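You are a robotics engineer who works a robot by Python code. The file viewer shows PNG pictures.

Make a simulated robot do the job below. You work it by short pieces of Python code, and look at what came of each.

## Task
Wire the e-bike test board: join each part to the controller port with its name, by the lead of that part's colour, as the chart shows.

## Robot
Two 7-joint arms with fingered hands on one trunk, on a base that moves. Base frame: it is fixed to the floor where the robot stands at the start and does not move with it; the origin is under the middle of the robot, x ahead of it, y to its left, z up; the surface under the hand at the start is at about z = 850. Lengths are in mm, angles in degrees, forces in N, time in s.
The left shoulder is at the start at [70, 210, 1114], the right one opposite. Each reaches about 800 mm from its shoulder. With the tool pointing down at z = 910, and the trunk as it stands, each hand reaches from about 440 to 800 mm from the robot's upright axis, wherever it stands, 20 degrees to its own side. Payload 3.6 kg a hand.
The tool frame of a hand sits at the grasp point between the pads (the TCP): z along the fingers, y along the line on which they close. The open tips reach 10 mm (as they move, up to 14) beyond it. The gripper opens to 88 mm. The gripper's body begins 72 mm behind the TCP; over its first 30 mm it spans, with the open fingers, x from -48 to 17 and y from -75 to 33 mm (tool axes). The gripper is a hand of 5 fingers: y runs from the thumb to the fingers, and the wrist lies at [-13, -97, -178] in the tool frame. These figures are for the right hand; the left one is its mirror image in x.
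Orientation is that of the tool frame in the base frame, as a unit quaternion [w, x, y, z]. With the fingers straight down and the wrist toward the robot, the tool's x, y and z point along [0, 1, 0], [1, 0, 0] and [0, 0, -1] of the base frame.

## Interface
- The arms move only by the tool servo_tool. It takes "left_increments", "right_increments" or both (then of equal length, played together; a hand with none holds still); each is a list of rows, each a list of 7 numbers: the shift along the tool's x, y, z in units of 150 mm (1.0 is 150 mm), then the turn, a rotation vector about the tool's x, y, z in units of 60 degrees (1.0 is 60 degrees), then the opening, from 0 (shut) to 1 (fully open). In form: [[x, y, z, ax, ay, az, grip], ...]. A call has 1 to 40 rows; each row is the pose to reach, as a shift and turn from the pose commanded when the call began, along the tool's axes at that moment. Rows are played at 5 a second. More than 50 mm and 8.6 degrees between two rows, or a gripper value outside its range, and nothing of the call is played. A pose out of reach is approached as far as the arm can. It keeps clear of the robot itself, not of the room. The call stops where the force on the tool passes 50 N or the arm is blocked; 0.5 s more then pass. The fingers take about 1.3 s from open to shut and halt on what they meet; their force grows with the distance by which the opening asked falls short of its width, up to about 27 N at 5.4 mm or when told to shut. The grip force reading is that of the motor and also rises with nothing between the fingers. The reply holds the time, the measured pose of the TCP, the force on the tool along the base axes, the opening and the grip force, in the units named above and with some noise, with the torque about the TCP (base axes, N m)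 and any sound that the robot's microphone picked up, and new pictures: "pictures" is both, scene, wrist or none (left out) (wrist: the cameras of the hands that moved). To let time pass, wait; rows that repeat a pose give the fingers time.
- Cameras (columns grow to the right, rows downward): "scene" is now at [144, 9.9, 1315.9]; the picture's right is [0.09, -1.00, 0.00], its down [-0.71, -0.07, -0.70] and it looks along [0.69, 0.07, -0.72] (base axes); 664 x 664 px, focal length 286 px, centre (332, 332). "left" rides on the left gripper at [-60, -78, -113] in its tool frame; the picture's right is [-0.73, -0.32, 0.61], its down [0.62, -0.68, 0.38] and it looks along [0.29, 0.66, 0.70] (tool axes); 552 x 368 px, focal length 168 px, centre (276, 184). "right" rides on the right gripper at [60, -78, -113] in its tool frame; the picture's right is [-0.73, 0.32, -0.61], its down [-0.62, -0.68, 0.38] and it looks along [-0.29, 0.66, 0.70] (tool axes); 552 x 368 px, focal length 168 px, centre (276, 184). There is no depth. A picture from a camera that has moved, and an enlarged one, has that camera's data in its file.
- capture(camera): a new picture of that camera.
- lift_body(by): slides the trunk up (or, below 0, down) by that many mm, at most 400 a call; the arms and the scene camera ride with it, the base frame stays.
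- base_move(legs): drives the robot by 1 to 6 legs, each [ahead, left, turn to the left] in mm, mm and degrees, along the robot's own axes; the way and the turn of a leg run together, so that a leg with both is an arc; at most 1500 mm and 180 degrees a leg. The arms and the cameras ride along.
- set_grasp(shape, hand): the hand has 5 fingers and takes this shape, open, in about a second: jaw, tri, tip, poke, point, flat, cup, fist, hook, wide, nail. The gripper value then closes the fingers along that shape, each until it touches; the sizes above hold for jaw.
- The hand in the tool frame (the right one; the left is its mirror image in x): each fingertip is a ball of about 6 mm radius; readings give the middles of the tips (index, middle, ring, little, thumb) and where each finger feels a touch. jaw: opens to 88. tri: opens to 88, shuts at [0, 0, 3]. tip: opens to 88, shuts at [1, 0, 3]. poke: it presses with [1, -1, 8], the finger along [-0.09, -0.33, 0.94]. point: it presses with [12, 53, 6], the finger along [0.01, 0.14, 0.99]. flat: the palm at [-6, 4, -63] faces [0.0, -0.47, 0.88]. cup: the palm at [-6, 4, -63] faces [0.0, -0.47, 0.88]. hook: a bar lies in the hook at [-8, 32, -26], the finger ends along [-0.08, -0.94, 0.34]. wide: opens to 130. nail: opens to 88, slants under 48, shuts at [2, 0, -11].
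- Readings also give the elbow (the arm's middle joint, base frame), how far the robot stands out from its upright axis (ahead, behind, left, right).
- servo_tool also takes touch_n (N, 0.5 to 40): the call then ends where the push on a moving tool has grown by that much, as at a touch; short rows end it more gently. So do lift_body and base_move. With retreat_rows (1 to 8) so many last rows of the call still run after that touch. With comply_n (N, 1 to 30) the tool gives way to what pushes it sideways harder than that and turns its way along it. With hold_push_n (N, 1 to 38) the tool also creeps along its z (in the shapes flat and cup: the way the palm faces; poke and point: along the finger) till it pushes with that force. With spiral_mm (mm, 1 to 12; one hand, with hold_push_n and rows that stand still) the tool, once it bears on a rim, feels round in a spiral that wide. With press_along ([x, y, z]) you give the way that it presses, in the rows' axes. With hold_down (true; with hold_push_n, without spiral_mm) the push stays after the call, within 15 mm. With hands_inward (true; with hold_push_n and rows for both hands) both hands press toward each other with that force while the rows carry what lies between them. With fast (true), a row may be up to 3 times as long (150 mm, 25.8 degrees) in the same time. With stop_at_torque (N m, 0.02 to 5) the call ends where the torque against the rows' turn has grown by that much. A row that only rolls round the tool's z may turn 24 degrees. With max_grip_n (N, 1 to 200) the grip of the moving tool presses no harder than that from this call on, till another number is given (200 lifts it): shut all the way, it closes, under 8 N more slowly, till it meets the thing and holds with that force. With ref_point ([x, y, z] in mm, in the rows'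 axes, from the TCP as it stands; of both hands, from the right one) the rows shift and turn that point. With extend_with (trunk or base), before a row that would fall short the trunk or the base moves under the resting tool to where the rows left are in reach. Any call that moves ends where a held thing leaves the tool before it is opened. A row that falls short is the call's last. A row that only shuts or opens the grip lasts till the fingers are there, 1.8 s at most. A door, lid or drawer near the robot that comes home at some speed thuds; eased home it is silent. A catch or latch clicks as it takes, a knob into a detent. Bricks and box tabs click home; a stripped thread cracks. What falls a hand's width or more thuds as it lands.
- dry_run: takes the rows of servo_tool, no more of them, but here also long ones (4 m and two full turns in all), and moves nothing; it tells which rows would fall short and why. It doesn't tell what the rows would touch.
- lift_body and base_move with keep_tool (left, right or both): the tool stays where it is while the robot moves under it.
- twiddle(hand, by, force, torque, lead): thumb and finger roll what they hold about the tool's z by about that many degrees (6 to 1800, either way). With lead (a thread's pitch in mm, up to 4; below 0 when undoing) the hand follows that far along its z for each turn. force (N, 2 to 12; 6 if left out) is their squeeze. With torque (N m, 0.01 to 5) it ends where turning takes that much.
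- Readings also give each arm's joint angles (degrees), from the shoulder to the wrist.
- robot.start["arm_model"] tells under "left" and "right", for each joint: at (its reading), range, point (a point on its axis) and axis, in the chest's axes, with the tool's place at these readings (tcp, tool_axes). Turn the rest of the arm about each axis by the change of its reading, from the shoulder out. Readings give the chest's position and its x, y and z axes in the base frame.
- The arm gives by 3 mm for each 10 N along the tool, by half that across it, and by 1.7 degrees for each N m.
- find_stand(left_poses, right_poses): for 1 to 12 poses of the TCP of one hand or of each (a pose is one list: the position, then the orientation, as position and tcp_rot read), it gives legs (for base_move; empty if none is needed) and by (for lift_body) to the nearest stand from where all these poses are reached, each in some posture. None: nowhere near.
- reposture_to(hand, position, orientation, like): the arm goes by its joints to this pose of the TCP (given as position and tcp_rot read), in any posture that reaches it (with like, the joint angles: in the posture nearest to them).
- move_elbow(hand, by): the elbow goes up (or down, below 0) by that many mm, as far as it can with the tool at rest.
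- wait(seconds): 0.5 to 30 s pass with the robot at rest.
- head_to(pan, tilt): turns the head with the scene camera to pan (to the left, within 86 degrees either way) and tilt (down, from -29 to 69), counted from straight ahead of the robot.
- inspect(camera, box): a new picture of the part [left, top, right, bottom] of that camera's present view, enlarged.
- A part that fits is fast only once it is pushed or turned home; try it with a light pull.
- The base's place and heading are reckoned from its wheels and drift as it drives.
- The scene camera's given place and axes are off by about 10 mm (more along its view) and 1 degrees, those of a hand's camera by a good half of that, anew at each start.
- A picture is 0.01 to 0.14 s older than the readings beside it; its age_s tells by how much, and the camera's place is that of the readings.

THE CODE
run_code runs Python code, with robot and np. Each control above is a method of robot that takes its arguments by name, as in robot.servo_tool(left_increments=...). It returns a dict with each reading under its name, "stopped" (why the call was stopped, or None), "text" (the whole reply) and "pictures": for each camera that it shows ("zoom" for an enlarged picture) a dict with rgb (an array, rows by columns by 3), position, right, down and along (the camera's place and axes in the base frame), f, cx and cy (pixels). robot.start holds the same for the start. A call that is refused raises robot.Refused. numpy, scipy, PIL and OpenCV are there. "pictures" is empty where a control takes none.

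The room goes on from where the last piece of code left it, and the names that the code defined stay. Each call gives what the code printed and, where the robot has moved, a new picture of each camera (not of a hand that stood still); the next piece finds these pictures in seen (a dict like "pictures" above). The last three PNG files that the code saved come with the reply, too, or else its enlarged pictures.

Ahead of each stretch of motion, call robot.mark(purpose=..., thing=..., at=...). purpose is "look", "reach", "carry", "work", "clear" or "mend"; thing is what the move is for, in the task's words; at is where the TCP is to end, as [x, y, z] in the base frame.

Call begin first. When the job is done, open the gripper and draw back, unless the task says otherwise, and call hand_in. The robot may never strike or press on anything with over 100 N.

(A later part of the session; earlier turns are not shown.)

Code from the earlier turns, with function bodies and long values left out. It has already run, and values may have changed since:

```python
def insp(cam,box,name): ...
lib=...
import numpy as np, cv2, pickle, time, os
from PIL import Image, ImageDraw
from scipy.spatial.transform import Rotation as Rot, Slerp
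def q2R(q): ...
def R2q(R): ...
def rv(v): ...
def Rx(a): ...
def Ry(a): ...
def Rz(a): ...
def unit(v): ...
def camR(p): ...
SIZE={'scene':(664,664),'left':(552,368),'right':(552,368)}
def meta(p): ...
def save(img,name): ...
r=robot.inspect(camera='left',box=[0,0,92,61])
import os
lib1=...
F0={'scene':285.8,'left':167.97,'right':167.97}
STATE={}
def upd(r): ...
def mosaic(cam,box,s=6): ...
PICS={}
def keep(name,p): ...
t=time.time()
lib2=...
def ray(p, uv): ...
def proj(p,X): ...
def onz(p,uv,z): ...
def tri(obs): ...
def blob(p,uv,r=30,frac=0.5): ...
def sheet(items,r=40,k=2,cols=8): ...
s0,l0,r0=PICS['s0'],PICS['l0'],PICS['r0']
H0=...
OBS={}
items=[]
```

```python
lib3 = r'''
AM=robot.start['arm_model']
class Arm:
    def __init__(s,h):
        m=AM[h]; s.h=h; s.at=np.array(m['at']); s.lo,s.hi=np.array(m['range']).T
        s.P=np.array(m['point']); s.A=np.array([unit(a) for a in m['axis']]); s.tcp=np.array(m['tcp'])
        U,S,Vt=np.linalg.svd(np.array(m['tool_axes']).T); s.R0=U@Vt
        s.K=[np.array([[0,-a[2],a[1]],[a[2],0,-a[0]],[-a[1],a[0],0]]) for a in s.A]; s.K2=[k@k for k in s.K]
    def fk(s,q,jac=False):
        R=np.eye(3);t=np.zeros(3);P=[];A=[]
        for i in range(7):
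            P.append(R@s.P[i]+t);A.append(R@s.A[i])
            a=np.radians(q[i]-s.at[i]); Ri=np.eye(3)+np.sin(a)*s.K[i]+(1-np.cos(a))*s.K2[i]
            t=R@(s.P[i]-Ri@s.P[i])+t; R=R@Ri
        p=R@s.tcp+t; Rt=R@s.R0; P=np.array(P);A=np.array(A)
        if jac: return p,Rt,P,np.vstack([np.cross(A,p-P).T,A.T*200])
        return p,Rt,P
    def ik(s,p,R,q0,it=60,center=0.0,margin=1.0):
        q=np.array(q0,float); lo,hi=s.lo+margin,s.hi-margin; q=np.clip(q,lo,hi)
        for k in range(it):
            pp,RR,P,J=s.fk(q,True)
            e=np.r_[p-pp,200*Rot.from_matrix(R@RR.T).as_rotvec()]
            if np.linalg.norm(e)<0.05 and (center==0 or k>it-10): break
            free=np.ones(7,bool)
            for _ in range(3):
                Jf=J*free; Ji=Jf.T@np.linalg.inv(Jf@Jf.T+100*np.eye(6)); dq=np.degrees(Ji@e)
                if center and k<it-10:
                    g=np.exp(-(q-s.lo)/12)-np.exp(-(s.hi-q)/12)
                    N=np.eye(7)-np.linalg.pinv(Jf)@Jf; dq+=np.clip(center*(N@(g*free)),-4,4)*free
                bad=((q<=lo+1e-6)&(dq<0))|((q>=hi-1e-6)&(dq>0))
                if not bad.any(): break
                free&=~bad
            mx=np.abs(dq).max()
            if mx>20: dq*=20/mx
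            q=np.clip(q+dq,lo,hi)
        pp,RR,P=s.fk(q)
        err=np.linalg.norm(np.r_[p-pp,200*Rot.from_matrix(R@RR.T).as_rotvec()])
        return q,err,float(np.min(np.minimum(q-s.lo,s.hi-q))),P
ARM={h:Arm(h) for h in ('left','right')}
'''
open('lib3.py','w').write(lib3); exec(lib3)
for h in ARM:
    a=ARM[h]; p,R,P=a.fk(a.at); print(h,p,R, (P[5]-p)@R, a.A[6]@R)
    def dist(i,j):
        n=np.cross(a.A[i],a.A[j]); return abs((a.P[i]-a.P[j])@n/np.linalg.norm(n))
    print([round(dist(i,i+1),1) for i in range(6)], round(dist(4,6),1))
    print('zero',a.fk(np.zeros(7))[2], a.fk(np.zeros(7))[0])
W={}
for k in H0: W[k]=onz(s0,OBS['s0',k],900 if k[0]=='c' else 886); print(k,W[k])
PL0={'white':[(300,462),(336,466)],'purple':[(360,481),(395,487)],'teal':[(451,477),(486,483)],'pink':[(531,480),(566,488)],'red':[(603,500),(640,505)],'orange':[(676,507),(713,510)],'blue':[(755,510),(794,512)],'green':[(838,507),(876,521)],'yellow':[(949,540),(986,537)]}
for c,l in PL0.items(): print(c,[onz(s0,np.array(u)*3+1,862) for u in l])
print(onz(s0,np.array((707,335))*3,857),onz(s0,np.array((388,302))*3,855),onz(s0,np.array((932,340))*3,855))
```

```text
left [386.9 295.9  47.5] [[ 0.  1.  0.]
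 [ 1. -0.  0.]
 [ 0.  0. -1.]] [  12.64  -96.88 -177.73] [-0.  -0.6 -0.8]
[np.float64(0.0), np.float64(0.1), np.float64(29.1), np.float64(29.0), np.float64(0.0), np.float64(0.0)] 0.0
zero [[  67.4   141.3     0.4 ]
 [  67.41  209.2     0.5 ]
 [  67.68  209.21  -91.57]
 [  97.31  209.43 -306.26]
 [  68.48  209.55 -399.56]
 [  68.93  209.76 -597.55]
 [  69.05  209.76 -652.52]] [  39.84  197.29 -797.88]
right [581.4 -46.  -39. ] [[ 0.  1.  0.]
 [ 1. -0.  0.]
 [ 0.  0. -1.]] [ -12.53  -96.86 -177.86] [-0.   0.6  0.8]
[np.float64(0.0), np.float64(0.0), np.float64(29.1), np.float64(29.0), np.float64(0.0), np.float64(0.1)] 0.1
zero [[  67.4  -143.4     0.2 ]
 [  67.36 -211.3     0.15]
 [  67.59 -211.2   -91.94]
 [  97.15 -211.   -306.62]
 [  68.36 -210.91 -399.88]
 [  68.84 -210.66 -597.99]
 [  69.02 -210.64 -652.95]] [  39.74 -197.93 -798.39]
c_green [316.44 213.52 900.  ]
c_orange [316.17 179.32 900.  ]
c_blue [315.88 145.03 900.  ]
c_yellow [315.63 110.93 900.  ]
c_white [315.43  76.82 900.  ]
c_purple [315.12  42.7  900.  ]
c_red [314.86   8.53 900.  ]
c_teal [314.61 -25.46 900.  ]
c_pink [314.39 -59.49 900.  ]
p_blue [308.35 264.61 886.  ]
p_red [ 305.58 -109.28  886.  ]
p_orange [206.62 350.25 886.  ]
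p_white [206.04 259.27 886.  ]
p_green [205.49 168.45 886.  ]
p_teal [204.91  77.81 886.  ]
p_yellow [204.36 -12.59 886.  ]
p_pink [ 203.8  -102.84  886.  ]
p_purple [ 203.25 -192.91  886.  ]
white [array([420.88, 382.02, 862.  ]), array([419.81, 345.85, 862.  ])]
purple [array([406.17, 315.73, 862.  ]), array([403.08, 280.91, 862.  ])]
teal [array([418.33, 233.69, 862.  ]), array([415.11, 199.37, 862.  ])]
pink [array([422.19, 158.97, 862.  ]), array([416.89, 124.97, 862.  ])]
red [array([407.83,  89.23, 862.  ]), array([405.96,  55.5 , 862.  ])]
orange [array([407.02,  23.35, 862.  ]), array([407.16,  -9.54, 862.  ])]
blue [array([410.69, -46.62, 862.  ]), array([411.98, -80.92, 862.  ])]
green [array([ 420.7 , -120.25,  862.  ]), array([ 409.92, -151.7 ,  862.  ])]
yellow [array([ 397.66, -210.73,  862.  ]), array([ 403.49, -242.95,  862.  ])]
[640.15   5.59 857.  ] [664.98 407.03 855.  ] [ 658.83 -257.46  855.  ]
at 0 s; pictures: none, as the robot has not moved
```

```python
def Rpick(h,beta,yaw=0,mode='A'):
    # pin points along -x (turned by yaw); tool z tilted by beta toward pin
    sgn=(1 if h=='right' else -1)*(1 if mode=='A' else -1)
    y=np.array([0,sgn,0.]); z=np.array([-np.sin(np.radians(beta)),0,-np.cos(np.radians(beta))])
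    return Rz(yaw)@np.stack([np.cross(y,z),y,z],1)
def Rins(h,beta,yaw=0,mode='A'): return Rz(yaw)@Ry(-90)@Rpick(h,beta,0,mode)
def aik(h,p,R,n=36):
    """analytic-ish scan over elbow angle: returns list of (margin,q,elbow)"""
    a=ARM[h]; sg=1 if h=='left' else -1
    wt=np.array([12.6*sg,-96.9,-177.8]); w=p+R@wt; S=a.P[1]
    # elbow angle from distance
    if not hasattr(a,'tab'):
        q4=np.linspace(11.5,144,200); a.tab=(q4,np.array([np.linalg.norm(a.fk([0,0,0,x,0,0,0])[2][5]-S) for x in q4]))
        p0,R0,P0=a.fk(np.zeros(7)); a.Rz0=R0
        J=a.fk(np.zeros(7),True)[3]; a.A0=np.round(J[3:].T/200); a.P0=P0
    d=np.linalg.norm(w-S)
    if d>a.tab[1][0] or d<a.tab[1][-1]: return []
    q4=np.interp(-d,-a.tab[1],a.tab[0]); _,_,P=a.fk([0,0,0,q4,0,0,0]); w0=unit(P[5]-S); u=unit(w-S)
    ax=np.cross(w0,u); Rb=rv(unit(ax)*np.arccos(np.clip(w0@u,-1,1)))
    ph=np.linspace(0,2*np.pi,n*2,endpoint=False); Rs=Rot.from_rotvec(ph[:,None]*u)*Rot.from_matrix(Rb)
    A0=a.A0; names=''.join('XYZ'[np.argmax(abs(A0[i]))] for i in range(3)); sgs=np.array([A0[i].sum() for i in range(7)])
    e=Rs.as_euler(names,degrees=True)
    R4=Rot.from_rotvec(A0[3]*np.radians(q4)); Rw=(Rs*R4).inv()*Rot.from_matrix(R@a.Rz0.T)
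    n2=''.join('XYZ'[np.argmax(abs(A0[i]))] for i in range(4,7)); e2=Rw.as_euler(n2,degrees=True)
    el=S+Rs.apply(a.P0[3]-S)
    out=[]
    wr=lambda x:(x+180)%360-180
    for ea in (e,np.c_[e[:,0]+180,180-e[:,1],e[:,2]+180]):
        for eb in (e2,np.c_[e2[:,0]+180,-e2[:,1],e2[:,2]+180]):
            q=wr(np.c_[ea,np.full(len(e),q4),eb]*np.r_[sgs[:3],1,sgs[4:]])
            m=np.minimum(q-a.lo,a.hi-q); m[:,3]=np.minimum(m[:,3],q[:,3]-11); m=m.min(1)
            for i in np.nonzero(m>0)[0]: out.append((m[i],q[i],el[i]))
    out.sort(key=lambda t:-t[0]); return out
import warnings; warnings.filterwarnings('ignore')
a=ARM['right']; o=aik('right',a.tcp,a.R0); print(a.A0, o[0], a.fk(o[0][1])[:2])
def best(h,p,R,zc=1113,minel=-130):
    o=[t for t in aik(h,np.array(p,float)-[0,0,zc],R,24) if t[2][2]+zc>980]
    return int(o[0][0]) if o else -1
for mode in 'AB':
  for beta in (20,45):
    for zc in (1113,1213):
        print('pick right',mode,beta,zc)
        ys=range(400,-401,-100)
        for x in (300,400,450,500,550,600,650,700): print(x,[best('right',[x,y,862],Rpick('right',beta,0,mode),zc) for y in ys])
```

```text
[[ 0. -1. -0.]
 [-1.  0. -0.]
 [ 0.  0. -1.]
 [-0. -1. -0.]
 [ 0.  0. -1.]
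 [-0. -1. -0.]
 [ 0.  0. -1.]] (np.float64(21.998021597918495), array([ 131.59,   18.13, -122.53,   89.85,   95.1 ,  -59.  ,   69.08]), array([ 302.  , -283.07,  186.57])) (array([580.98, -46.73, -36.99]), array([[ 0.,  1.,  0.],
       [ 1., -0.,  0.],
       [ 0.,  0., -1.]]))
pick right A 20 1113
300 [-1, 4, 24, 32, 21, 16, 19, 25, 16]
400 [-1, -1, 20, 33, 33, 26, 19, 12, 5]
450 [-1, -1, 15, 30, 30, 23, 17, 6, -1]
500 [-1, -1, -1, 23, 23, 18, 11, 1, -1]
550 [-1, -1, -1, -1, 12, 9, 1, -1, -1]
600 [-1, -1, -1, -1, -1, -1, -1, -1, -1]
650 [-1, -1, -1, -1, -1, -1, -1, -1, -1]
700 [-1, -1, -1, -1, -1, -1, -1, -1, -1]
pick right A 20 1213
300 [-1, 2, 23, 39, 30, 26, 28, 19, 8]
400 [-1, -1, 17, 34, 35, 31, 25, 16, 5]
450 [-1, -1, 9, 29, 30, 28, 21, 12, -1]
500 [-1, -1, -1, 20, 24, 21, 14, 3, -1]
550 [-1, -1, -1, -1, 8, 9, 0, -1, -1]
600 [-1, -1, -1, -1, -1, -1, -1, -1, -1]
650 [-1, -1, -1, -1, -1, -1, -1, -1, -1]
700 [-1, -1, -1, -1, -1, -1, -1, -1, -1]
pick right A 45 1113
300 [-1, -1, 22, 27, 26, 22, 10, 7, -1]
400 [-1, -1, 9, 18, 16, 11, 2, -1, -1]
450 [-1, -1, -1, 4, 6, 1, -1, -1, -1]
500 [-1, -1, -1, -1, -1, -1, -1, -1, -1]
550 [-1, -1, -1, -1, -1, -1, -1, -1, -1]
600 [-1, -1, -1, -1, -1, -1, -1, -1, -1]
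650 [-1, -1, -1, -1, -1, -1, -1, -1, -1]
700 [-1, -1, -1, -1, -1, -1, -1, -1, -1]
pick right A 45 1213
300 [-1, -1, 18, 29, 30, 25, 16, 6, -1]
400 [-1, -1, -1, 16, 16, 12, 4, -1, -1]
450 [-1, -1, -1, -1, 3, 0, -1, -1, -1]
500 [-1, -1, -1, -1, -1, -1, -1, -1, -1]
550 [-1, -1, -1, -1, -1, -1, -1, -1, -1]
600 [-1, -1, -1, -1, -1, -1, -1, -1, -1]
650 [-1, -1, -1, -1, -1, -1, -1, -1, -1]
700 [-1, -1, -1, -1, -1, -1, -1, -1, -1]
pick right B 20 1113
300 [-1, -1, -1, -1, 3, 7, 1, -1, 6]
400 [-1, -1, -1, -1, -1, 0, -1, -1, 2]
450 [-1, -1, -1, -1, -1, -1, -1, -1, 4]
500 [-1, -1, -1, -1, -1, -1, -1, -1, 7]
550 [-1, -1, -1, -1, -1, -1, -1, 0, 9]
600 [-1, -1, -1, -1, -1, -1, -1, -1, 1]
650 [-1, -1, -1, -1, -1, -1, -1, -1, -1]
700 [-1, -1, -1, -1, -1, -1, -1, -1, -1]
pick right B 20 1213
300 [-1, -1, -1, -1, 3, 6, 2, -1, 4]
400 [-1, -1, -1, -1, -1, 0, -1, -1, 4]
450 [-1, -1, -1, -1, -1, -1, 0, -1, 5]
500 [-1, -1, -1, -1, -1, -1, -1, -1, 7]
550 [-1, -1, -1, -1, -1, -1, -1, 4, 14]
600 [-1, -1, -1, -1, -1, -1, -1, -1, -1]
650 [-1, -1, -1, -1, -1, -1, -1, -1, -1]
700 [-1, -1, -1, -1, -1, -1, -1, -1, -1]
pick right B 45 1113
300 [-1, -1, -1, -1, -1, -1, -1, -1, 1]
400 [-1, -1, -1, -1, -1, -1, -1, -1, 6]
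450 [-1, -1, -1, -1, -1, -1, -1, -1, 7]
500 [-1, -1, -1, -1, -1, -1, -1, -1, -1]
550 [-1, -1, -1, -1, -1, -1, -1, -1, -1]
600 [-1, -1, -1, -1, -1, -1, -1, -1, -1]
650 [-1, -1, -1, -1, -1, -1, -1, -1, -1]
700 [-1, -1, -1, -1, -1, -1, -1, -1, -1]
pick right B 45 1213
300 [-1, -1, -1, -1, -1, -1, -1, -1, 3]
400 [-1, -1, -1, -1, -1, -1, -1, -1, 6]
450 [-1, -1, -1, -1, -1, -1, -1, 1, 9]
500 [-1, -1, -1, -1, -1, -1, -1, -1, -1]
550 [-1, -1, -1, -1, -1, -1, -1, -1, -1]
600 [-1, -1, -1, -1, -1, -1, -1, -1, -1]
650 [-1, -1, -1, -1, -1, -1, -1, -1, -1]
700 [-1, -1, -1, -1, -1, -1, -1, -1, -1]
at 0 s; pictures: none, as the robot has not moved
```

```python
for beta in (25,45):
  for zc in (1113,1213):
    for yaw in (-90,-45,0,45,90):
        print('ins right',beta,zc,'yaw',yaw)
        ys=range(400,-401,-100)
        for x in (205,315,420,520): print(x,' '.join('%3d'%best('right',[x,y,920],Rins('right',beta,yaw),zc) for y in ys))
```

```text
ins right 25 1113 yaw -90
205  -1  -1  -1  -1  -1  -1  -1  -1  -1
315  -1  -1  -1  -1  -1  -1  -1  -1  -1
420  -1  -1  -1  -1  -1  -1  -1  -1  -1
520  -1  -1  -1  -1  -1  -1  -1  -1  -1
ins right 25 1113 yaw -45
205  -1  -1  -1  -1   0  -1  -1  -1  -1
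315  -1  -1  -1  -1  -1  -1  -1  -1  -1
420  -1  -1  -1  -1  -1  -1  -1  -1   2
520  -1  -1  -1  -1   3  -1   0  12  19
ins right 25 1113 yaw 0
205  -1  -1  -1  -1  -1  -1  -1  -1  13
315  -1  -1  -1  -1  -1  -1  -1  -1  16
420  -1   4  10   9   2  -1  -1  10  27
520  -1   4  24  27  20  16  18  27  43
ins right 25 1113 yaw 45
205  -1   9   6  -1  -1  -1  -1  13  -1
315   0  19  19   5  -1   0   9  18  -1
420   0  20  37  25  19  20  28  16  -1
520  -1  15  35  48  43  40  27  10  -1
ins right 25 1113 yaw 90
205  -1  16  27  12   4   4  11  -1  -1
315  -1  15  34  34  27  14   2  -1  -1
420  -1   4  20  19  12   2  -1  -1  -1
520  -1  -1  -1  -1  -1  -1  -1  -1  -1
ins right 25 1213 yaw -90
205  -1  -1  -1  -1  -1   3   5  -1  -1
315  -1  -1  -1  -1  -1  -1  -1  -1  -1
420  -1  -1  -1  -1  -1  -1  -1  -1  -1
520  -1  -1  -1  -1  -1  -1  -1  -1  -1
ins right 25 1213 yaw -45
205  -1  -1  -1   9  16   4  -1  -1   3
315  -1  -1  -1  -1   7   5  -1  -1   4
420  -1  -1  -1  -1  -1  -1   6   7  14
520  -1  -1  -1  -1  -1  -1  13  23  29
ins right 25 1213 yaw 0
205  -1  -1  12  12  -1  -1  -1   8  23
315  -1   3   1   4   2  -1   0  11  27
420  -1   5  17  21  14   9  12  21  37
520  -1   2  23  36  31  26  29  37  51
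ins right 25 1213 yaw 45
205   0  17  18   4  -1  -1   8  23   3
315   1  21  29  17  11  12  20  22   3
420  -1  19  38  35  30  31  35  17  -1
520  -1  11  31  48  51  42  27   9  -1
ins right 25 1213 yaw 90
205  -1  16  35  23  16  16   9   7  -1
315  -1  13  32  36  28  18   5  -1  -1
420  -1  -1  17  18  12   3  -1  -1  -1
520  -1  -1  -1  -1  -1  -1  -1  -1  -1
ins right 45 1113 yaw -90
205  -1  -1  -1  -1  -1  -1  -1  -1  -1
315  -1  -1  -1  -1  -1   3  -1  -1  -1
420  -1  -1  -1  -1  -1   6   0  -1   6
520  -1  -1  -1  -1   0   3   2   0  12
ins right 45 1113 yaw -45
205  -1  -1  -1  -1  -1  -1  -1  -1  -1
315  -1  -1  -1  -1   0  -1  -1  -1  -1
420  -1  -1  -1   4  10   0  -1  -1   6
520  -1  -1   0  11  13  13  14  16  24
ins right 45 1113 yaw 0
205  -1  -1  -1  -1  -1  -1  -1  -1   5
315  -1  -1   9   3  -1  -1  -1  -1  17
420  -1   4  20  18   5   0   3  14  30
520  -1   3  24  37  26  22  24  33  37
ins right 45 1113 yaw 45
205  -1   7  11  -1  -1  -1  -1   7   7
315  -1  14  25  10   1   0   8  21   6
420  -1  15  34  31  23  23  27  19   2
520  -1   7  28  45  41  33  22   9  -1
ins right 45 1113 yaw 90
205  -1   8  26  15   3   0   4   8   1
315  -1   7  27  33  26  17  10   0  -1
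420  -1  -1  15  17  13   6  -1  -1  -1
520  -1  -1  -1  -1  -1  -1  -1  -1  -1
ins right 45 1213 yaw -90
205  -1  -1  -1  -1  -1   5  -1  -1  -1
315  -1  -1  -1  -1  -1  -1  -1  -1  -1
420  -1  -1  -1  -1  -1   1  -1  -1   6
520  -1  -1  -1  -1  -1   2   1   1   6
ins right 45 1213 yaw -45
205  -1  -1  -1  10   7  -1  -1  -1  -1
315  -1  -1  -1  -1   3  -1  -1  -1   3
420  -1  -1  -1   0   4  -1   3   5  14
520  -1  -1   0   7  10  10  17  23  31
ins right 45 1213 yaw 0
205  -1  -1   7   5  -1  -1  -1   0  18
315  -1   3   7   7  -1  -1  -1   7  24
420  -1   5  21  25  14   9  12  21  37
520  -1   1  23  39  33  29  31  40  46
ins right 45 1213 yaw 45
205  -1  12  19   3  -1  -1   0  15  17
315  -1  15  32  18  10   9  16  28  14
420  -1  13  33  38  30  30  32  19   6
520  -1   1  25  43  43  36  26  13  -1
ins right 45 1213 yaw 90
205  -1   9  27  22  12   9  13  20  11
315  -1   6  25  32  29  20   8   8  -1
420  -1  -1  14  20  17  10   0  -1  -1
520  -1  -1  -1  -1  -1  -1  -1  -1  -1
at 0 s; pictures: none, as the robot has not moved
```

```python
robot.mark(purpose='reach',thing='lead plug',at=[410,-47,862])
r=upd(robot.set_grasp(shape='tip',hand='right')); print(r['text'])
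m=keep('s1',mosaic('scene',[320,90,480,290],6)); save(m['rgb'],'a')
m=keep('r1',mosaic('right',[230,130,460,330],4)); save(m['rgb'],'b')
```

```text
time: 0.9
left_position: [392.1, 296.6, 1159.7]
left_tcp_rot: [0.0, 0.707, 0.707, -0.001]
left_force: [-0.2, -0.2, 0.2]
left_moment: [0.02, -0.02, 0.02]
left_gripper_width: 87.7
left_grasp_force: 0.1
left_shape: jaw
left_fingertips: [[-5.5, 48.6, 1.3], [8.8, 50.3, 2.5], [22.8, 49.6, -0.3], [36.0, 47.9, -16.4], [0.2, -50.8, 0.5]]
left_joint angles: [14.1, 119.6, 18.9, 124.2, 109.6, -69.7, 41.5]
left_elbow: [57.7, 472.1, 1275.7]
right_position: [586.7, -43.4, 1073.1]
right_tcp_rot: [-0.001, 0.707, 0.707, -0.001]
right_force: [-0.2, -0.2, -0.3]
right_moment: [-0.01, 0.01, 0.03]
right_gripper_width: 87.7
right_grasp_force: 0.0
right_shape: tip
right_fingertips: [[-0.3, 48.8, 1.6], [-7.9, -3.1, -36.0], [-21.0, -7.0, -42.2], [-31.5, -7.0, -47.4], [0.5, -49.9, 0.2]]
right_joint angles: [109.8, 24.3, -92.1, 89.7, -105.9, 81.0, -113.1]
right_elbow: [348.6, -310.5, 1211.8]
trunk travel left (down, up): [-650.0, 290.0]
robot x, y, heading: [-3.5, 0.5, -0.1]
stands out: [643.0, 267.0, 552.0, 372.0]
chest position: [2.1, 0.7, 1113.0]
chest axes: [[1.0, 0.0, -0.0023], [0.0, 1.0, -0.0009], [0.0023, 0.0009, 1.0]]
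head pan, tilt: [5.4, 45.7]
at 1 s; pictures: scene, a.png, b.png
```

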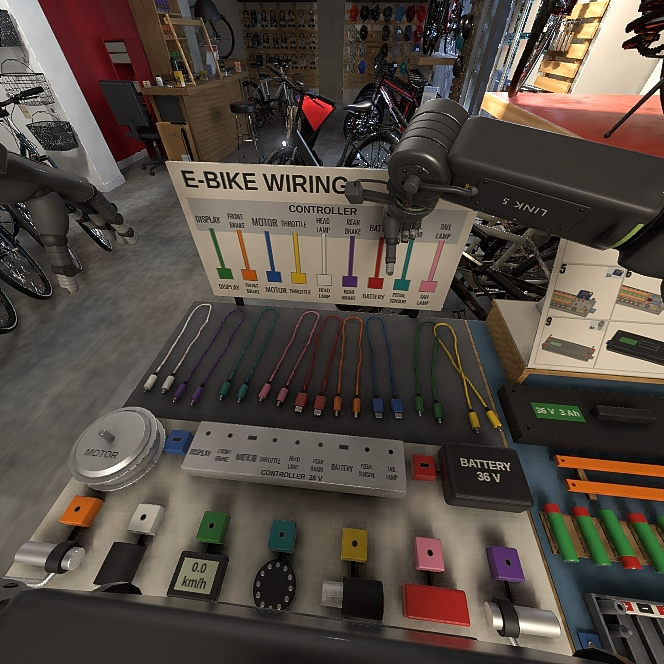

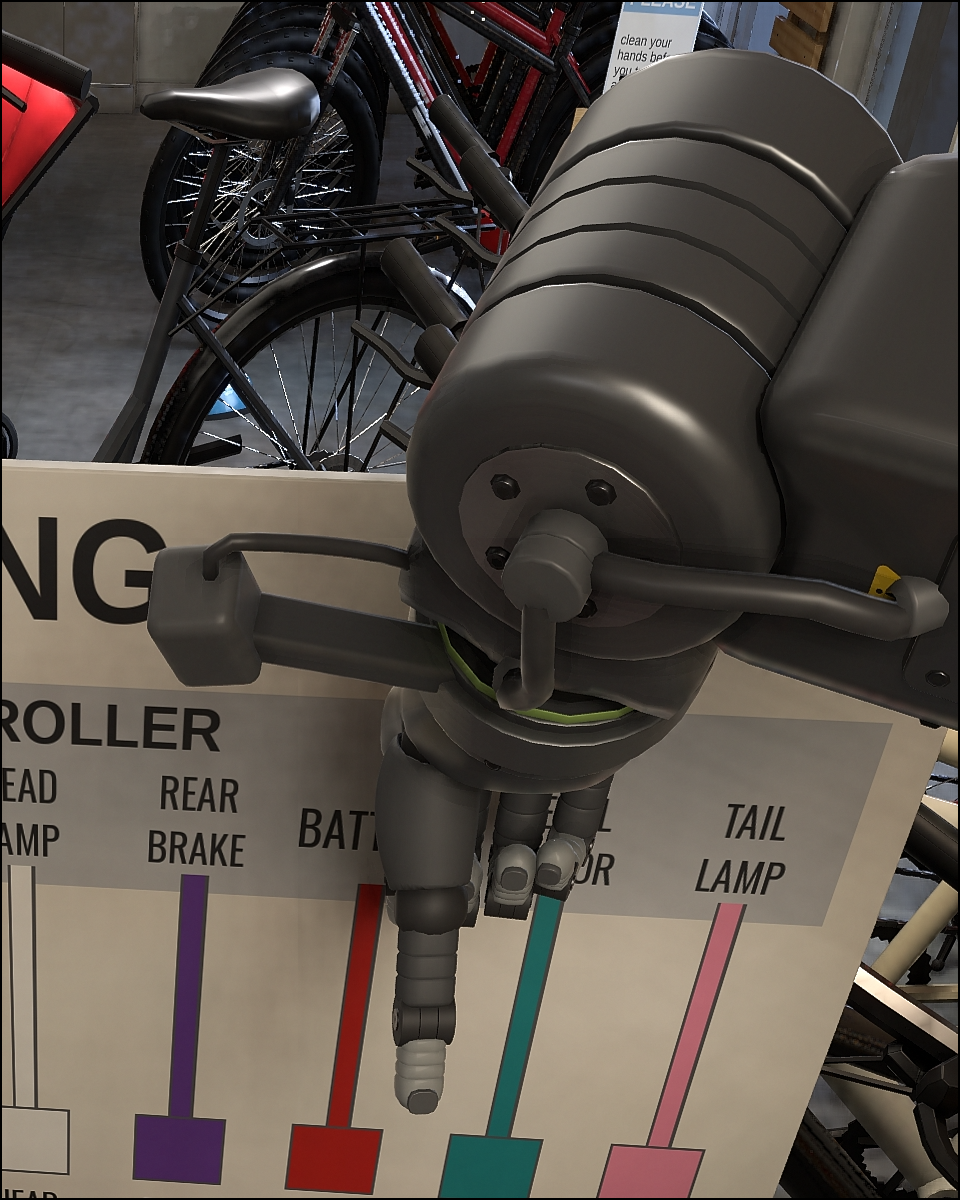

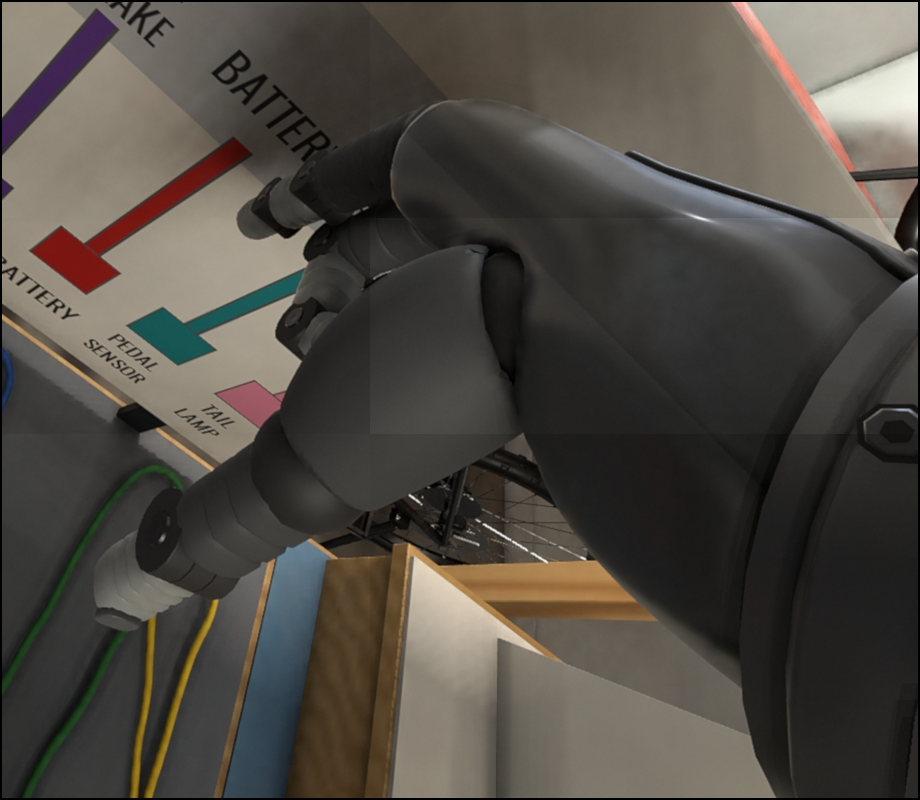

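```python
s1=PICS['s1']; r1=PICS['r1']
def tool(h,st=None):
    st=st or STATE; return np.array(st[h+'_position'],float),q2R(st[h+'_tcp_rot'])
p,R=tool('right')
im=s1['rgb'].copy()
for t in STATE['right_fingertips']+[[60,-78,-113],[-12.6,-96.9,-177.8]]:
    u=proj(s1,p+R@np.array(t)); print(t,u); 
def intool(pic,uv,y,p,R):
    o,d=ray(pic,uv); o=(o-p)@R; d=d@R; return o+d*(y-o[1])/d[1]
off=proj(s1,p+R@np.array(STATE['right_fingertips'][4]))-np.array([420,1086]); print('off',off)
for n,uv in [('ring low',(508,918)),('little low',(552,897)),('little side',(610,800)),('ring tip',(514,868)),('little tip',(560,858))]:
    print(n,[intool(s1,np.array(uv)+off,y,p,R) for y in (-7,5,20)])
for n,uv in [('cam l',(150,610)),('cam r',(260,620)),('cam b',(205,685)),('cam t',(205,548))]: print(n,intool(s1,np.array(uv)+off,-85,p,R))
def show(h,p,R,zc=1213):
    o=[t for t in aik(h,np.array(p,float)-[0,0,zc],R,24) if t[2][2]+zc>980]
    for sg in (1,-1):
        b=[t for t in o if t[1][5]*sg>0]
        if b: print('  ',sg,int(b[0][0]),b[0][1].round(),(b[0][2]+[0,0,zc]).round(),len(b))
for y in (150,50,-50,-150):
    print('y',y,'pick'); show('right',[460,y,862],Rpick('right',35))
    for x,yaw in ((365,0),(365,45),(365,80),(255,45),(255,80)):
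        print(' ins',x,yaw); show('right',[x,y,915],Rins('right',35,yaw))
```

```text
[-0.3, 48.8, 1.6] [404.52 860.86]
[-7.9, -3.1, -36.0] [461.88 820.03]
[-21.0, -7.0, -42.2] [518.21 806.  ]
[-31.5, -7.0, -47.4] [563.75 788.04]
[0.5, -49.9, 0.2] [ 417.7  1035.82]
[60, -78, -113] [208.61 607.38]
[-12.6, -96.9, -177.8] [668.14 252.11]
off [ -2.3  -50.18]
ring low [array([-20.86,  -7.  , -25.31]), array([-22.9 ,   5.  , -19.36]), array([-25.44,  20.  , -11.93])]
little low [array([-31.08,  -7.  , -31.63]), array([-33.41,   5.  , -25.86]), array([-36.31,  20.  , -18.64])]
little side [array([-40.27,  -7.  , -57.59]), array([-42.85,   5.  , -52.53]), array([-46.06,  20.  , -46.21])]
ring tip [array([-19.93,  -7.  , -38.99]), array([-21.94,   5.  , -33.42]), array([-24.46,  20.  , -26.46])]
little tip [array([-31.03,  -7.  , -42.17]), array([-33.35,   5.  , -36.69]), array([-36.25,  20.  , -29.83])]
cam l [  72.24  -85.   -123.87]
cam r [  50.73  -85.   -122.74]
cam b [  60.75  -85.   -110.2 ]
cam t [  62.14  -85.   -135.2 ]
y 150 pick
 ins 365 0
   -1 9 [ 47.   9. -95. 117. -11. -72.   2.] [ 289. -232. 1000.] 11
 ins 365 45
   1 31 [  55.   24.  -90.  113. -128.   27.  116.] [ 308. -307. 1046.] 12
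   -1 31 [  75.   20. -110.  113.   23.  -14.  -20.] [ 351. -292. 1124.] 13
 ins 365 80
   1 38 [  76.   15. -106.   90.  -34.   40.   24.] [ 360. -266. 1132.] 14
   -1 29 [  60.   17.  -86.   90.  120.  -52. -140.] [ 330. -273. 1064.] 11
 ins 255 45
   1 10 [  95.   -2. -136.  129.  152.   44. -129.] [ 374. -181. 1218.] 8
   -1 15 [  85.    7. -129.  129.  -19.  -38.   31.] [ 372. -226. 1169.] 13
 ins 255 80
   1 31 [  74.   18. -110.  113.  -58.   23.   48.] [ 352. -280. 1118.] 13
   -1 31 [  74.   18. -110.  113.  122.  -23. -132.] [ 352. -280. 1118.] 12
y 50 pick
   1 14 [  81.    2. -126.   47.  -15.   66.  116.] [ 368. -196. 1148.] 11
   -1 12 [  76.    4. -112.   47.  149.  -68.  -57.] [ 363. -208. 1128.] 7
 ins 365 0
   -1 11 [  55.   28. -104.  132.  -13.  -69.   11.] [ 297. -330. 1046.] 12
 ins 365 45
   1 21 [  73.   40. -110.  122. -126.   10.  120.] [ 305. -389. 1129.] 10
   -1 21 [  80.   38. -118.  122.   15.   -5.  -17.] [ 320. -379. 1156.] 11
 ins 365 80
   1 34 [  75.   33. -105.  101.  -37.   46.   21.] [ 329. -354. 1135.] 12
   -1 23 [  62.   34.  -88.  101.  127.  -54. -148.] [ 306. -359. 1085.] 9
 ins 255 45
   1 4 [  91.   24. -141.  140.  141.   35. -141.] [ 355. -319. 1194.] 8
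   -1 4 [  91.   24. -141.  140.  -39.  -35.   39.] [ 355. -319. 1194.] 11
 ins 255 80
   1 20 [  86.   32. -125.  123.  -29.   21.   14.] [ 337. -355. 1176.] 11
   -1 20 [  72.   38. -109.  123.  124.  -31. -143.] [ 309. -379. 1123.] 9
y -50 pick
   1 13 [  84.   16. -127.   58.  -18.   67.  112.] [ 365. -275. 1162.] 8
   -1 10 [  77.   20. -111.   58.  146.  -71.  -61.] [ 355. -289. 1136.] 6
 ins 365 0
   1 2 [  89.   35. -141.  141.  154.   66. -136.] [ 328. -373. 1183.] 6
   -1 2 [  89.   35. -141.  141.  -26.  -66.   44.] [ 328. -373. 1183.] 11
 ins 365 45
   1 18 [  80.   58. -119.  125.  -37.   11.   26.] [ 247. -458. 1168.] 10
   -1 18 [  69.   60. -105.  125.  121.  -16. -134.] [ 229. -464. 1141.] 9
 ins 365 80
   1 27 [  80.   47. -112.  104.  -31.   54.    9.] [ 291. -418. 1163.] 10
   -1 15 [  54.   49.  -78.  104.  128.  -66. -155.] [ 253. -423. 1087.] 6
 ins 255 45
   1 0 [  85.   60. -139.  143.  138.    8. -160.] [ 234. -468. 1177.] 10
   -1 0 [  85.   60. -139.  143.  -42.   -8.   20.] [ 234. -468. 1177.] 10
 ins 255 80
   1 16 [  88.   53. -129.  127.  -33.   35.    7.] [ 270. -442. 1188.] 10
   -1 16 [  55.   60.  -90.  127.  122.  -50. -151.] [ 214. -461. 1108.] 7
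y -150 pick
   1 8 [  87.   26. -134.   59.  -15.   73.  102.] [ 352. -325. 1176.] 6
   -1 6 [  84.   28. -126.   59.  158.  -74.  -74.] [ 346. -334. 1164.] 4
 ins 365 0
   1 1 [  82.   71. -134.  143.  144.   37. -149.] [ 181. -495. 1175.] 5
   -1 1 [  82.   71. -134.  143.  -36.  -37.   31.] [ 181. -495. 1175.] 9
 ins 365 45
   1 22 [  79.   75. -117.  122.  -29.   30.   11.] [ 167. -501. 1180.] 13
   -1 22 [  12.   71.  -40.  122.  121.  -44. -145.] [ 115. -494. 1100.] 12
 ins 365 80
   1 16 [  88.   58. -122.  102.  -26.   65.   -3.] [ 249. -459. 1189.] 7
   -1 4 [  54.   61.  -78.  102.  134.  -75. -168.] [ 210. -467. 1116.] 3
 ins 255 45
   1 5 [-44.  85.  -3. 139. -51.  27.  18.] [  69. -517. 1172.] 17
   -1 5 [ -44.   85.   -3.  139.  129.  -27. -162.] [  69. -517. 1172.] 15
 ins 255 80
   1 19 [  77.   75. -115.  124.  -42.   57.    5.] [ 169. -500. 1176.] 10
   -1 8 [  11.   70.  -41.  124.  122.  -73. -160.] [ 114. -492. 1096.] 5
at 1 s; pictures: none, as the robot has not moved
```

```python
for n,uv in [('mid pip',(312,243)),('mid dip',(285,325)),('idx tip',(253,220)),('thumb tip',(118,600))]:
    print(n,[ (lambda o,d:o+d*(x-o[0])/d[0])((ray(r1,uv)[0]-p)@R, ray(r1,uv)[1]@R) for x in (0,-4,-9)])
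robot.mark(purpose='look',thing='room for the base along the bench',at=STATE['right_position'])
r=upd(robot.head_to(pan=45,tilt=66)); print(meta(r['pictures']['scene']))
```

```text
mid pip [array([  0.  ,  11.79, -37.49]), array([ -4.  ,  17.86, -32.28]), array([ -9.  ,  25.45, -25.76])]
mid dip [array([  0.  ,  -7.66, -36.38]), array([ -4.  ,  -2.92, -31.1 ]), array([ -9.  ,   3.  , -24.48])]
idx tip [array([ -0.  ,  31.29, -13.7 ]), array([-4.  , 38.7 , -6.86]), array([-9.  , 47.97,  1.7 ])]
thumb tip [array([  0.  , -52.88, -15.49]), array([ -4.  , -51.24,  -8.77]), array([ -9.  , -49.2 ,  -0.36])]
{'position': array([  99.3,   47.4, 1287.7]), 'right': array([ 0.71, -0.71, -0.  ]), 'down': array([-0.65, -0.65, -0.4 ]), 'along': array([ 0.28,  0.29, -0.92]), 'f': 285.8, 'cx': 332.0, 'cy': 332.0, 'age_s': 0.04}
at 2 s; pictures: scene
```

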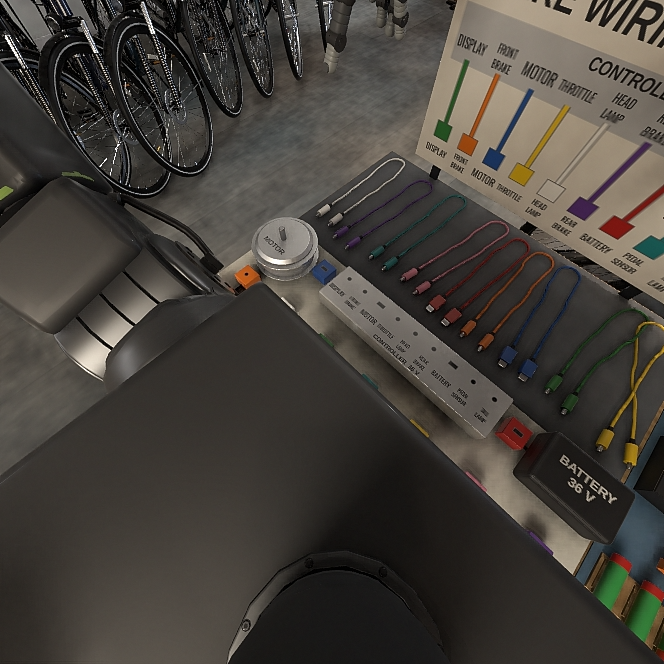

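```python
keep('s2',mosaic('scene',[225,0,664,480],4))
lib4 = r'''
def rect(p,o,ex,ey,w,h,s):
    """orthographic patch: centre o, axes ex (right), ey (down), size w x h mm, s px/mm"""
    W,H=int(w*s)|1,int(h*s)|1
    gx,gy=np.meshgrid((np.arange(W)-W//2)/s,(np.arange(H)-H//2)/s)
    X=np.array(o,float)+gx[...,None]*np.array(ex,float)+gy[...,None]*np.array(ey,float)
    uv=proj(p,X).astype(np.float32)
    return cv2.remap(p['rgb'],uv[...,0],uv[...,1],cv2.INTER_CUBIC)
TOP=([0,-1,0],[-1,0,0]); CH=([0,-1,0],[0,0,-1])
'''
open('lib4.py','w').write(lib4); exec(lib4)
s2=PICS['s2']
save(s2['rgb'],'a')
save(np.vstack([np.hstack([rect(PICS[n],[680,77,1010],*CH,620,360,1.2) for n in pr]) for pr in (('s0','s2'),('l0','r0'))]),'b')
```

```text
at 2 s; pictures: a.png, b.png
```

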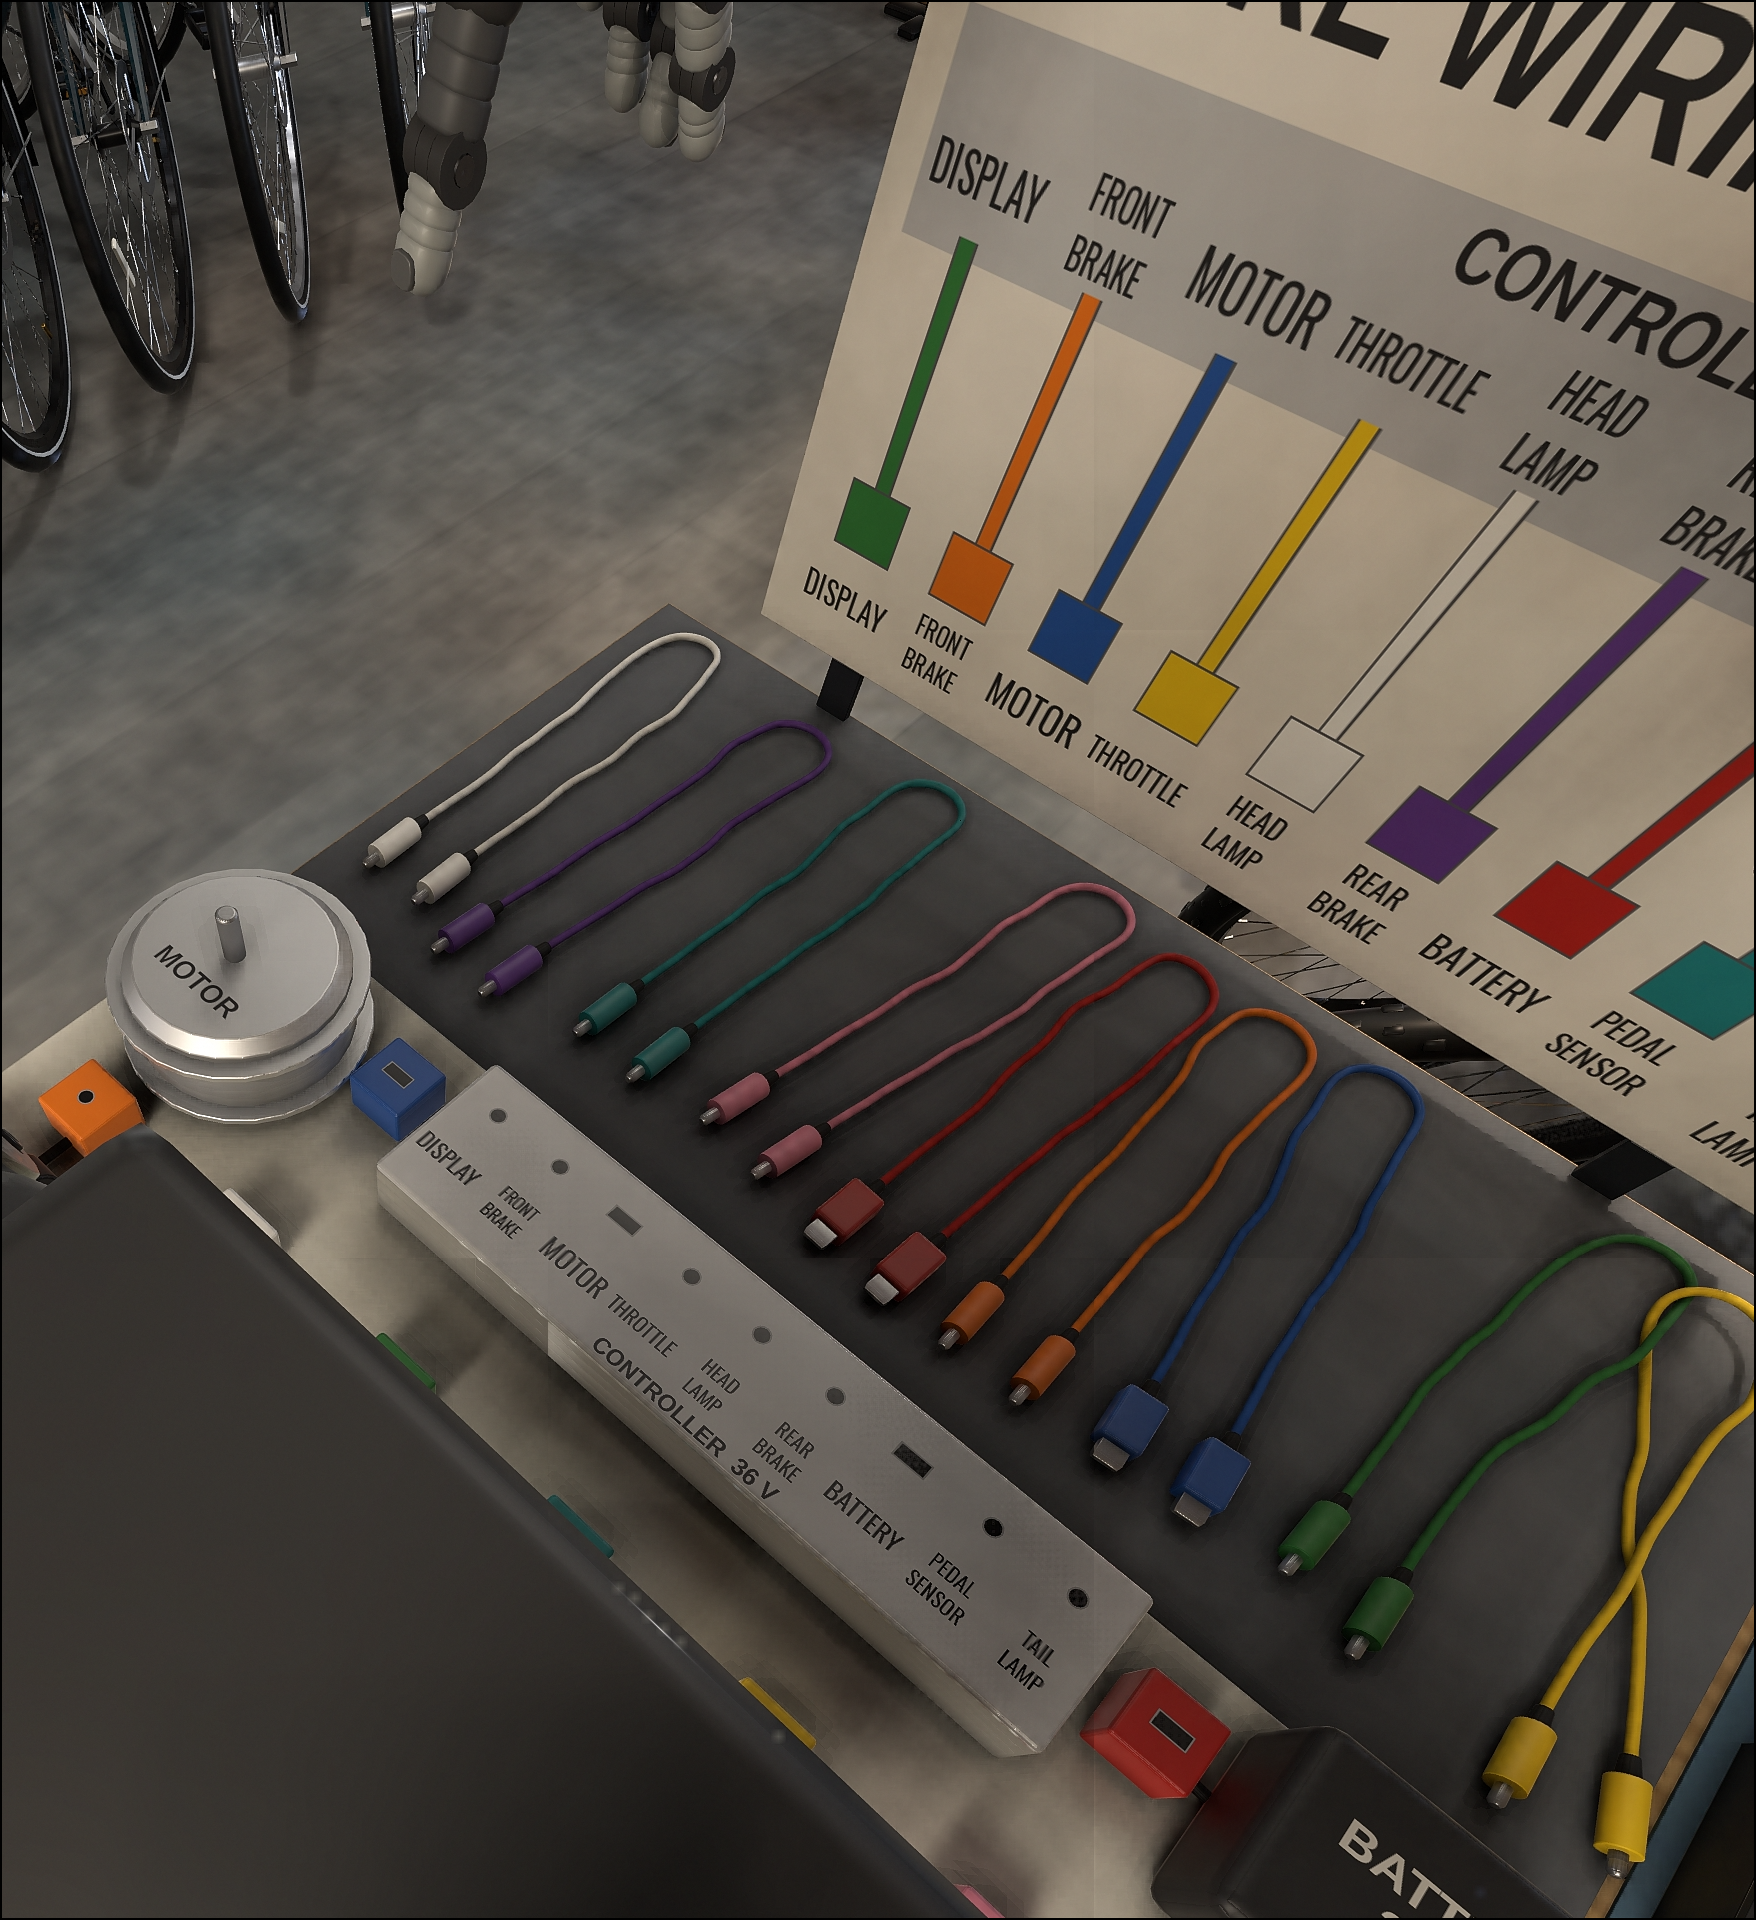

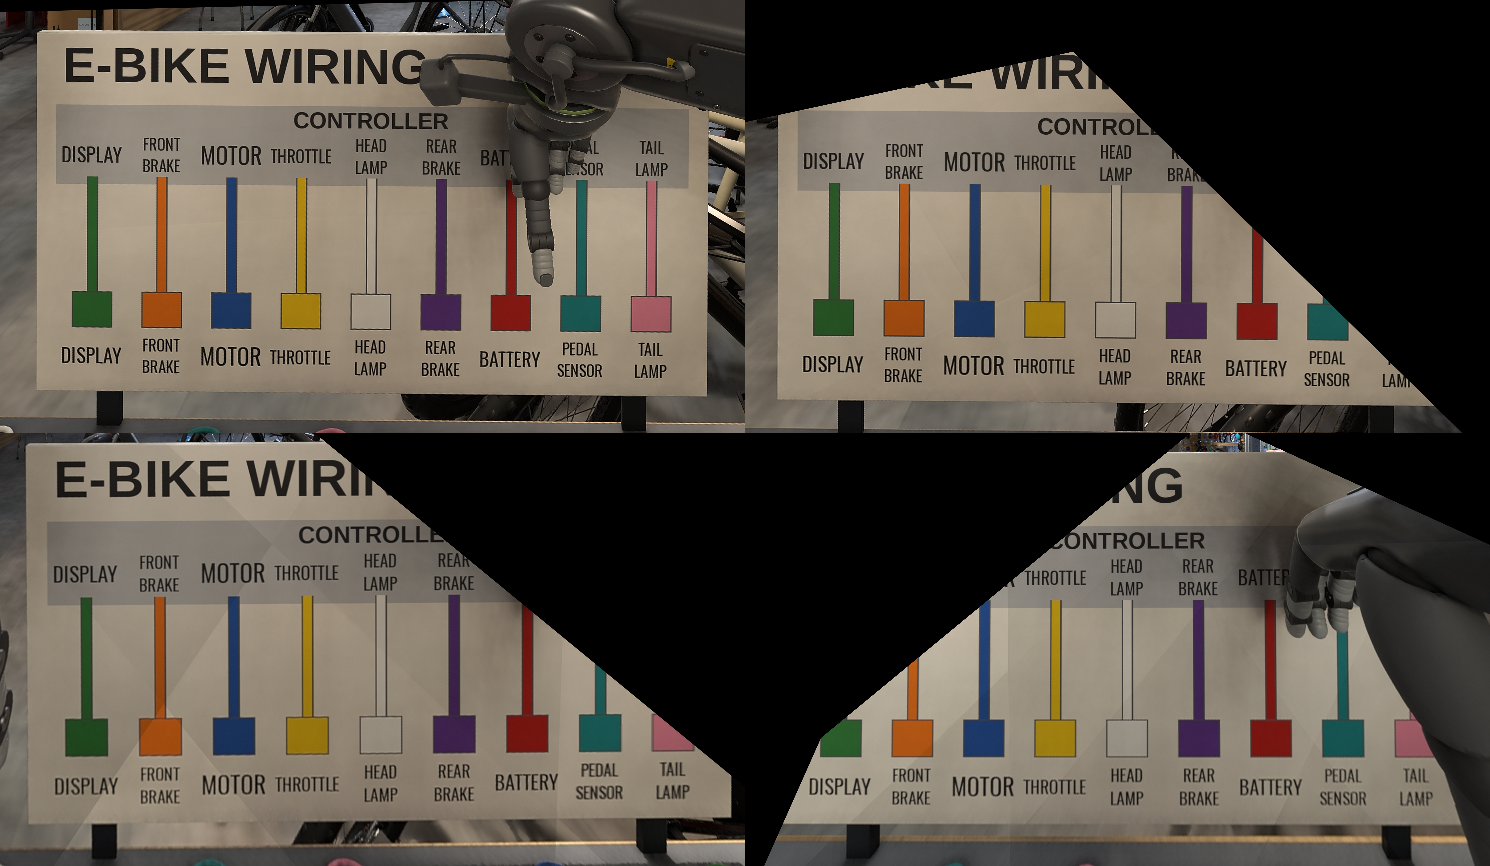

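```python
lib5 = r'''
FEAT={}  # name -> dict(X, axes, tpl)
S_T=4.0
def gray(im):
    g=im.astype(np.float32).mean(2); g=np.log(g+15); return g-cv2.GaussianBlur(g,(0,0),12)
def mkfeat(name,p,X,axes,w,h):
    FEAT[name]=dict(X=np.array(X,float),axes=axes,w=w,h=h,tpl=gray(rect(p,X,*axes,w+8,h+8,S_T))[16:-16,16:-16]); return proj(p,X)
def match(p,name,X=None,srch=18,axes=None):
    f=FEAT[name]; X=f['X'] if X is None else X; axes=axes or f['axes']
    ex,ey=np.array(axes[0],float),np.array(axes[1],float)
    if (X-p['position'])@p['along']<20: return None
    c=proj(p,X); H,W=p['rgb'].shape[:2]
    if not(-40<c[0]<W+40 and -40<c[1]<H+40): return None
    im=gray(rect(p,X,ex,ey,f['w']+2*srch,f['h']+2*srch,S_T))
    r=cv2.matchTemplate(im,f['tpl'],cv2.TM_CCOEFF_NORMED); _,mx,_,(i,j)=cv2.minMaxLoc(r)
    if i in(0,r.shape[1]-1) or j in (0,r.shape[0]-1): return None
    sub=lambda a,b,c:0.5*(a-c)/(a-2*b+c)
    di=i+sub(*r[j,i-1:i+2])-(r.shape[1]-1)/2; dj=j+sub(*r[j-1:j+2,i])-(r.shape[0]-1)/2
    return proj(p,X+ex*di/S_T+ey*dj/S_T),mx
'''
open('lib5.py','w').write(lib5); exec(lib5)
def chartX(u,v): return np.array([680,77-(u-372)/1.2,1010-(v-216)/1.2])
for i in range(9):
    u=92+i*69.9; dv=i*0.6
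    OBS['s0','k_sq%d'%i]=mkfeat('k_sq%d'%i,s0,chartX(u,307+dv),CH,44,44)
    OBS['s0','k_lo%d'%i]=mkfeat('k_lo%d'%i,s0,chartX(u,355+dv),CH,50,34)
    if i not in (6,7): OBS['s0','k_up%d'%i]=mkfeat('k_up%d'%i,s0,chartX(u,160+dv),CH,50,44)
for n,u,v in [('k_t0',100,66),('k_t1',200,66),('k_t2',290,66),('k_t3',370,66),('k_t4',330,120),('k_t5',410,120)]:
    OBS['s0',n]=mkfeat(n,s0,chartX(u,v),CH,50,40 if v<100 else 24)
for i,c in enumerate(['green','orange','blue','yellow','white','purple','red','teal','pink']):
    OBS['s0','t_'+c]=mkfeat('t_'+c,s0,W['c_'+c]+[-28,0,0],TOP,30,22)
for pn in ('s2','l0','r0'):
    n=0
    for k in FEAT:
        m=match(PICS[pn],k,srch=26 if k[0]=='k' else 18)
        if m and m[1]>0.72: OBS[pn,k]=m[0]; n+=1
    print(pn,n)
items=[]
for k,uv in {'c_green':(498,1115),'c_orange':(560,1167),'c_blue':(624,1220),'c_yellow':(691,1276),'c_white':(761,1334),'c_purple':(835,1396),'c_red':(912,1460),'c_teal':(993,1527),'c_pink':(1077,1597),'p_blue':(397,1073),'p_red':(1172,1730),'p_orange':(86,1097)}.items():
    b=blob(s2,uv,r=30); OBS['s2',k]=b[0]; items.append((s2,b[0],k))
save(sheet(items,r=30,k=2,cols=12),'a')
TIPS=[('s0','left',4,(139*3,273*3)),('s0','left',0,(265*3,180*3)),('s0','right',4,(779*3,243*3)),('s1','right',4,(420,1088)),('s2','left',4,(422,270)),('s2','left',0,(700,140)),('s2','left',1,(660,128)),
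('l0','left',4,(522,1170)),('l0','left',0,(354,716)),('l0','left',1,(314,750)),('l0','left',2,(270,776)),('r0','right',4,(1046,1118)),('r0','right',0,(1166,726)),('r0','right',1,(1200,758)),('r0','right',2,(1240,782)),('r1','right',0,(257,219))]
save(sheet([(PICS[a],uv,a+h+str(i)) for a,h,i,uv in TIPS],r=60,k=2,cols=6),'b')
```

```text
s2 32
l0 5
r0 14
at 2 s; pictures: a.png, b.png
```

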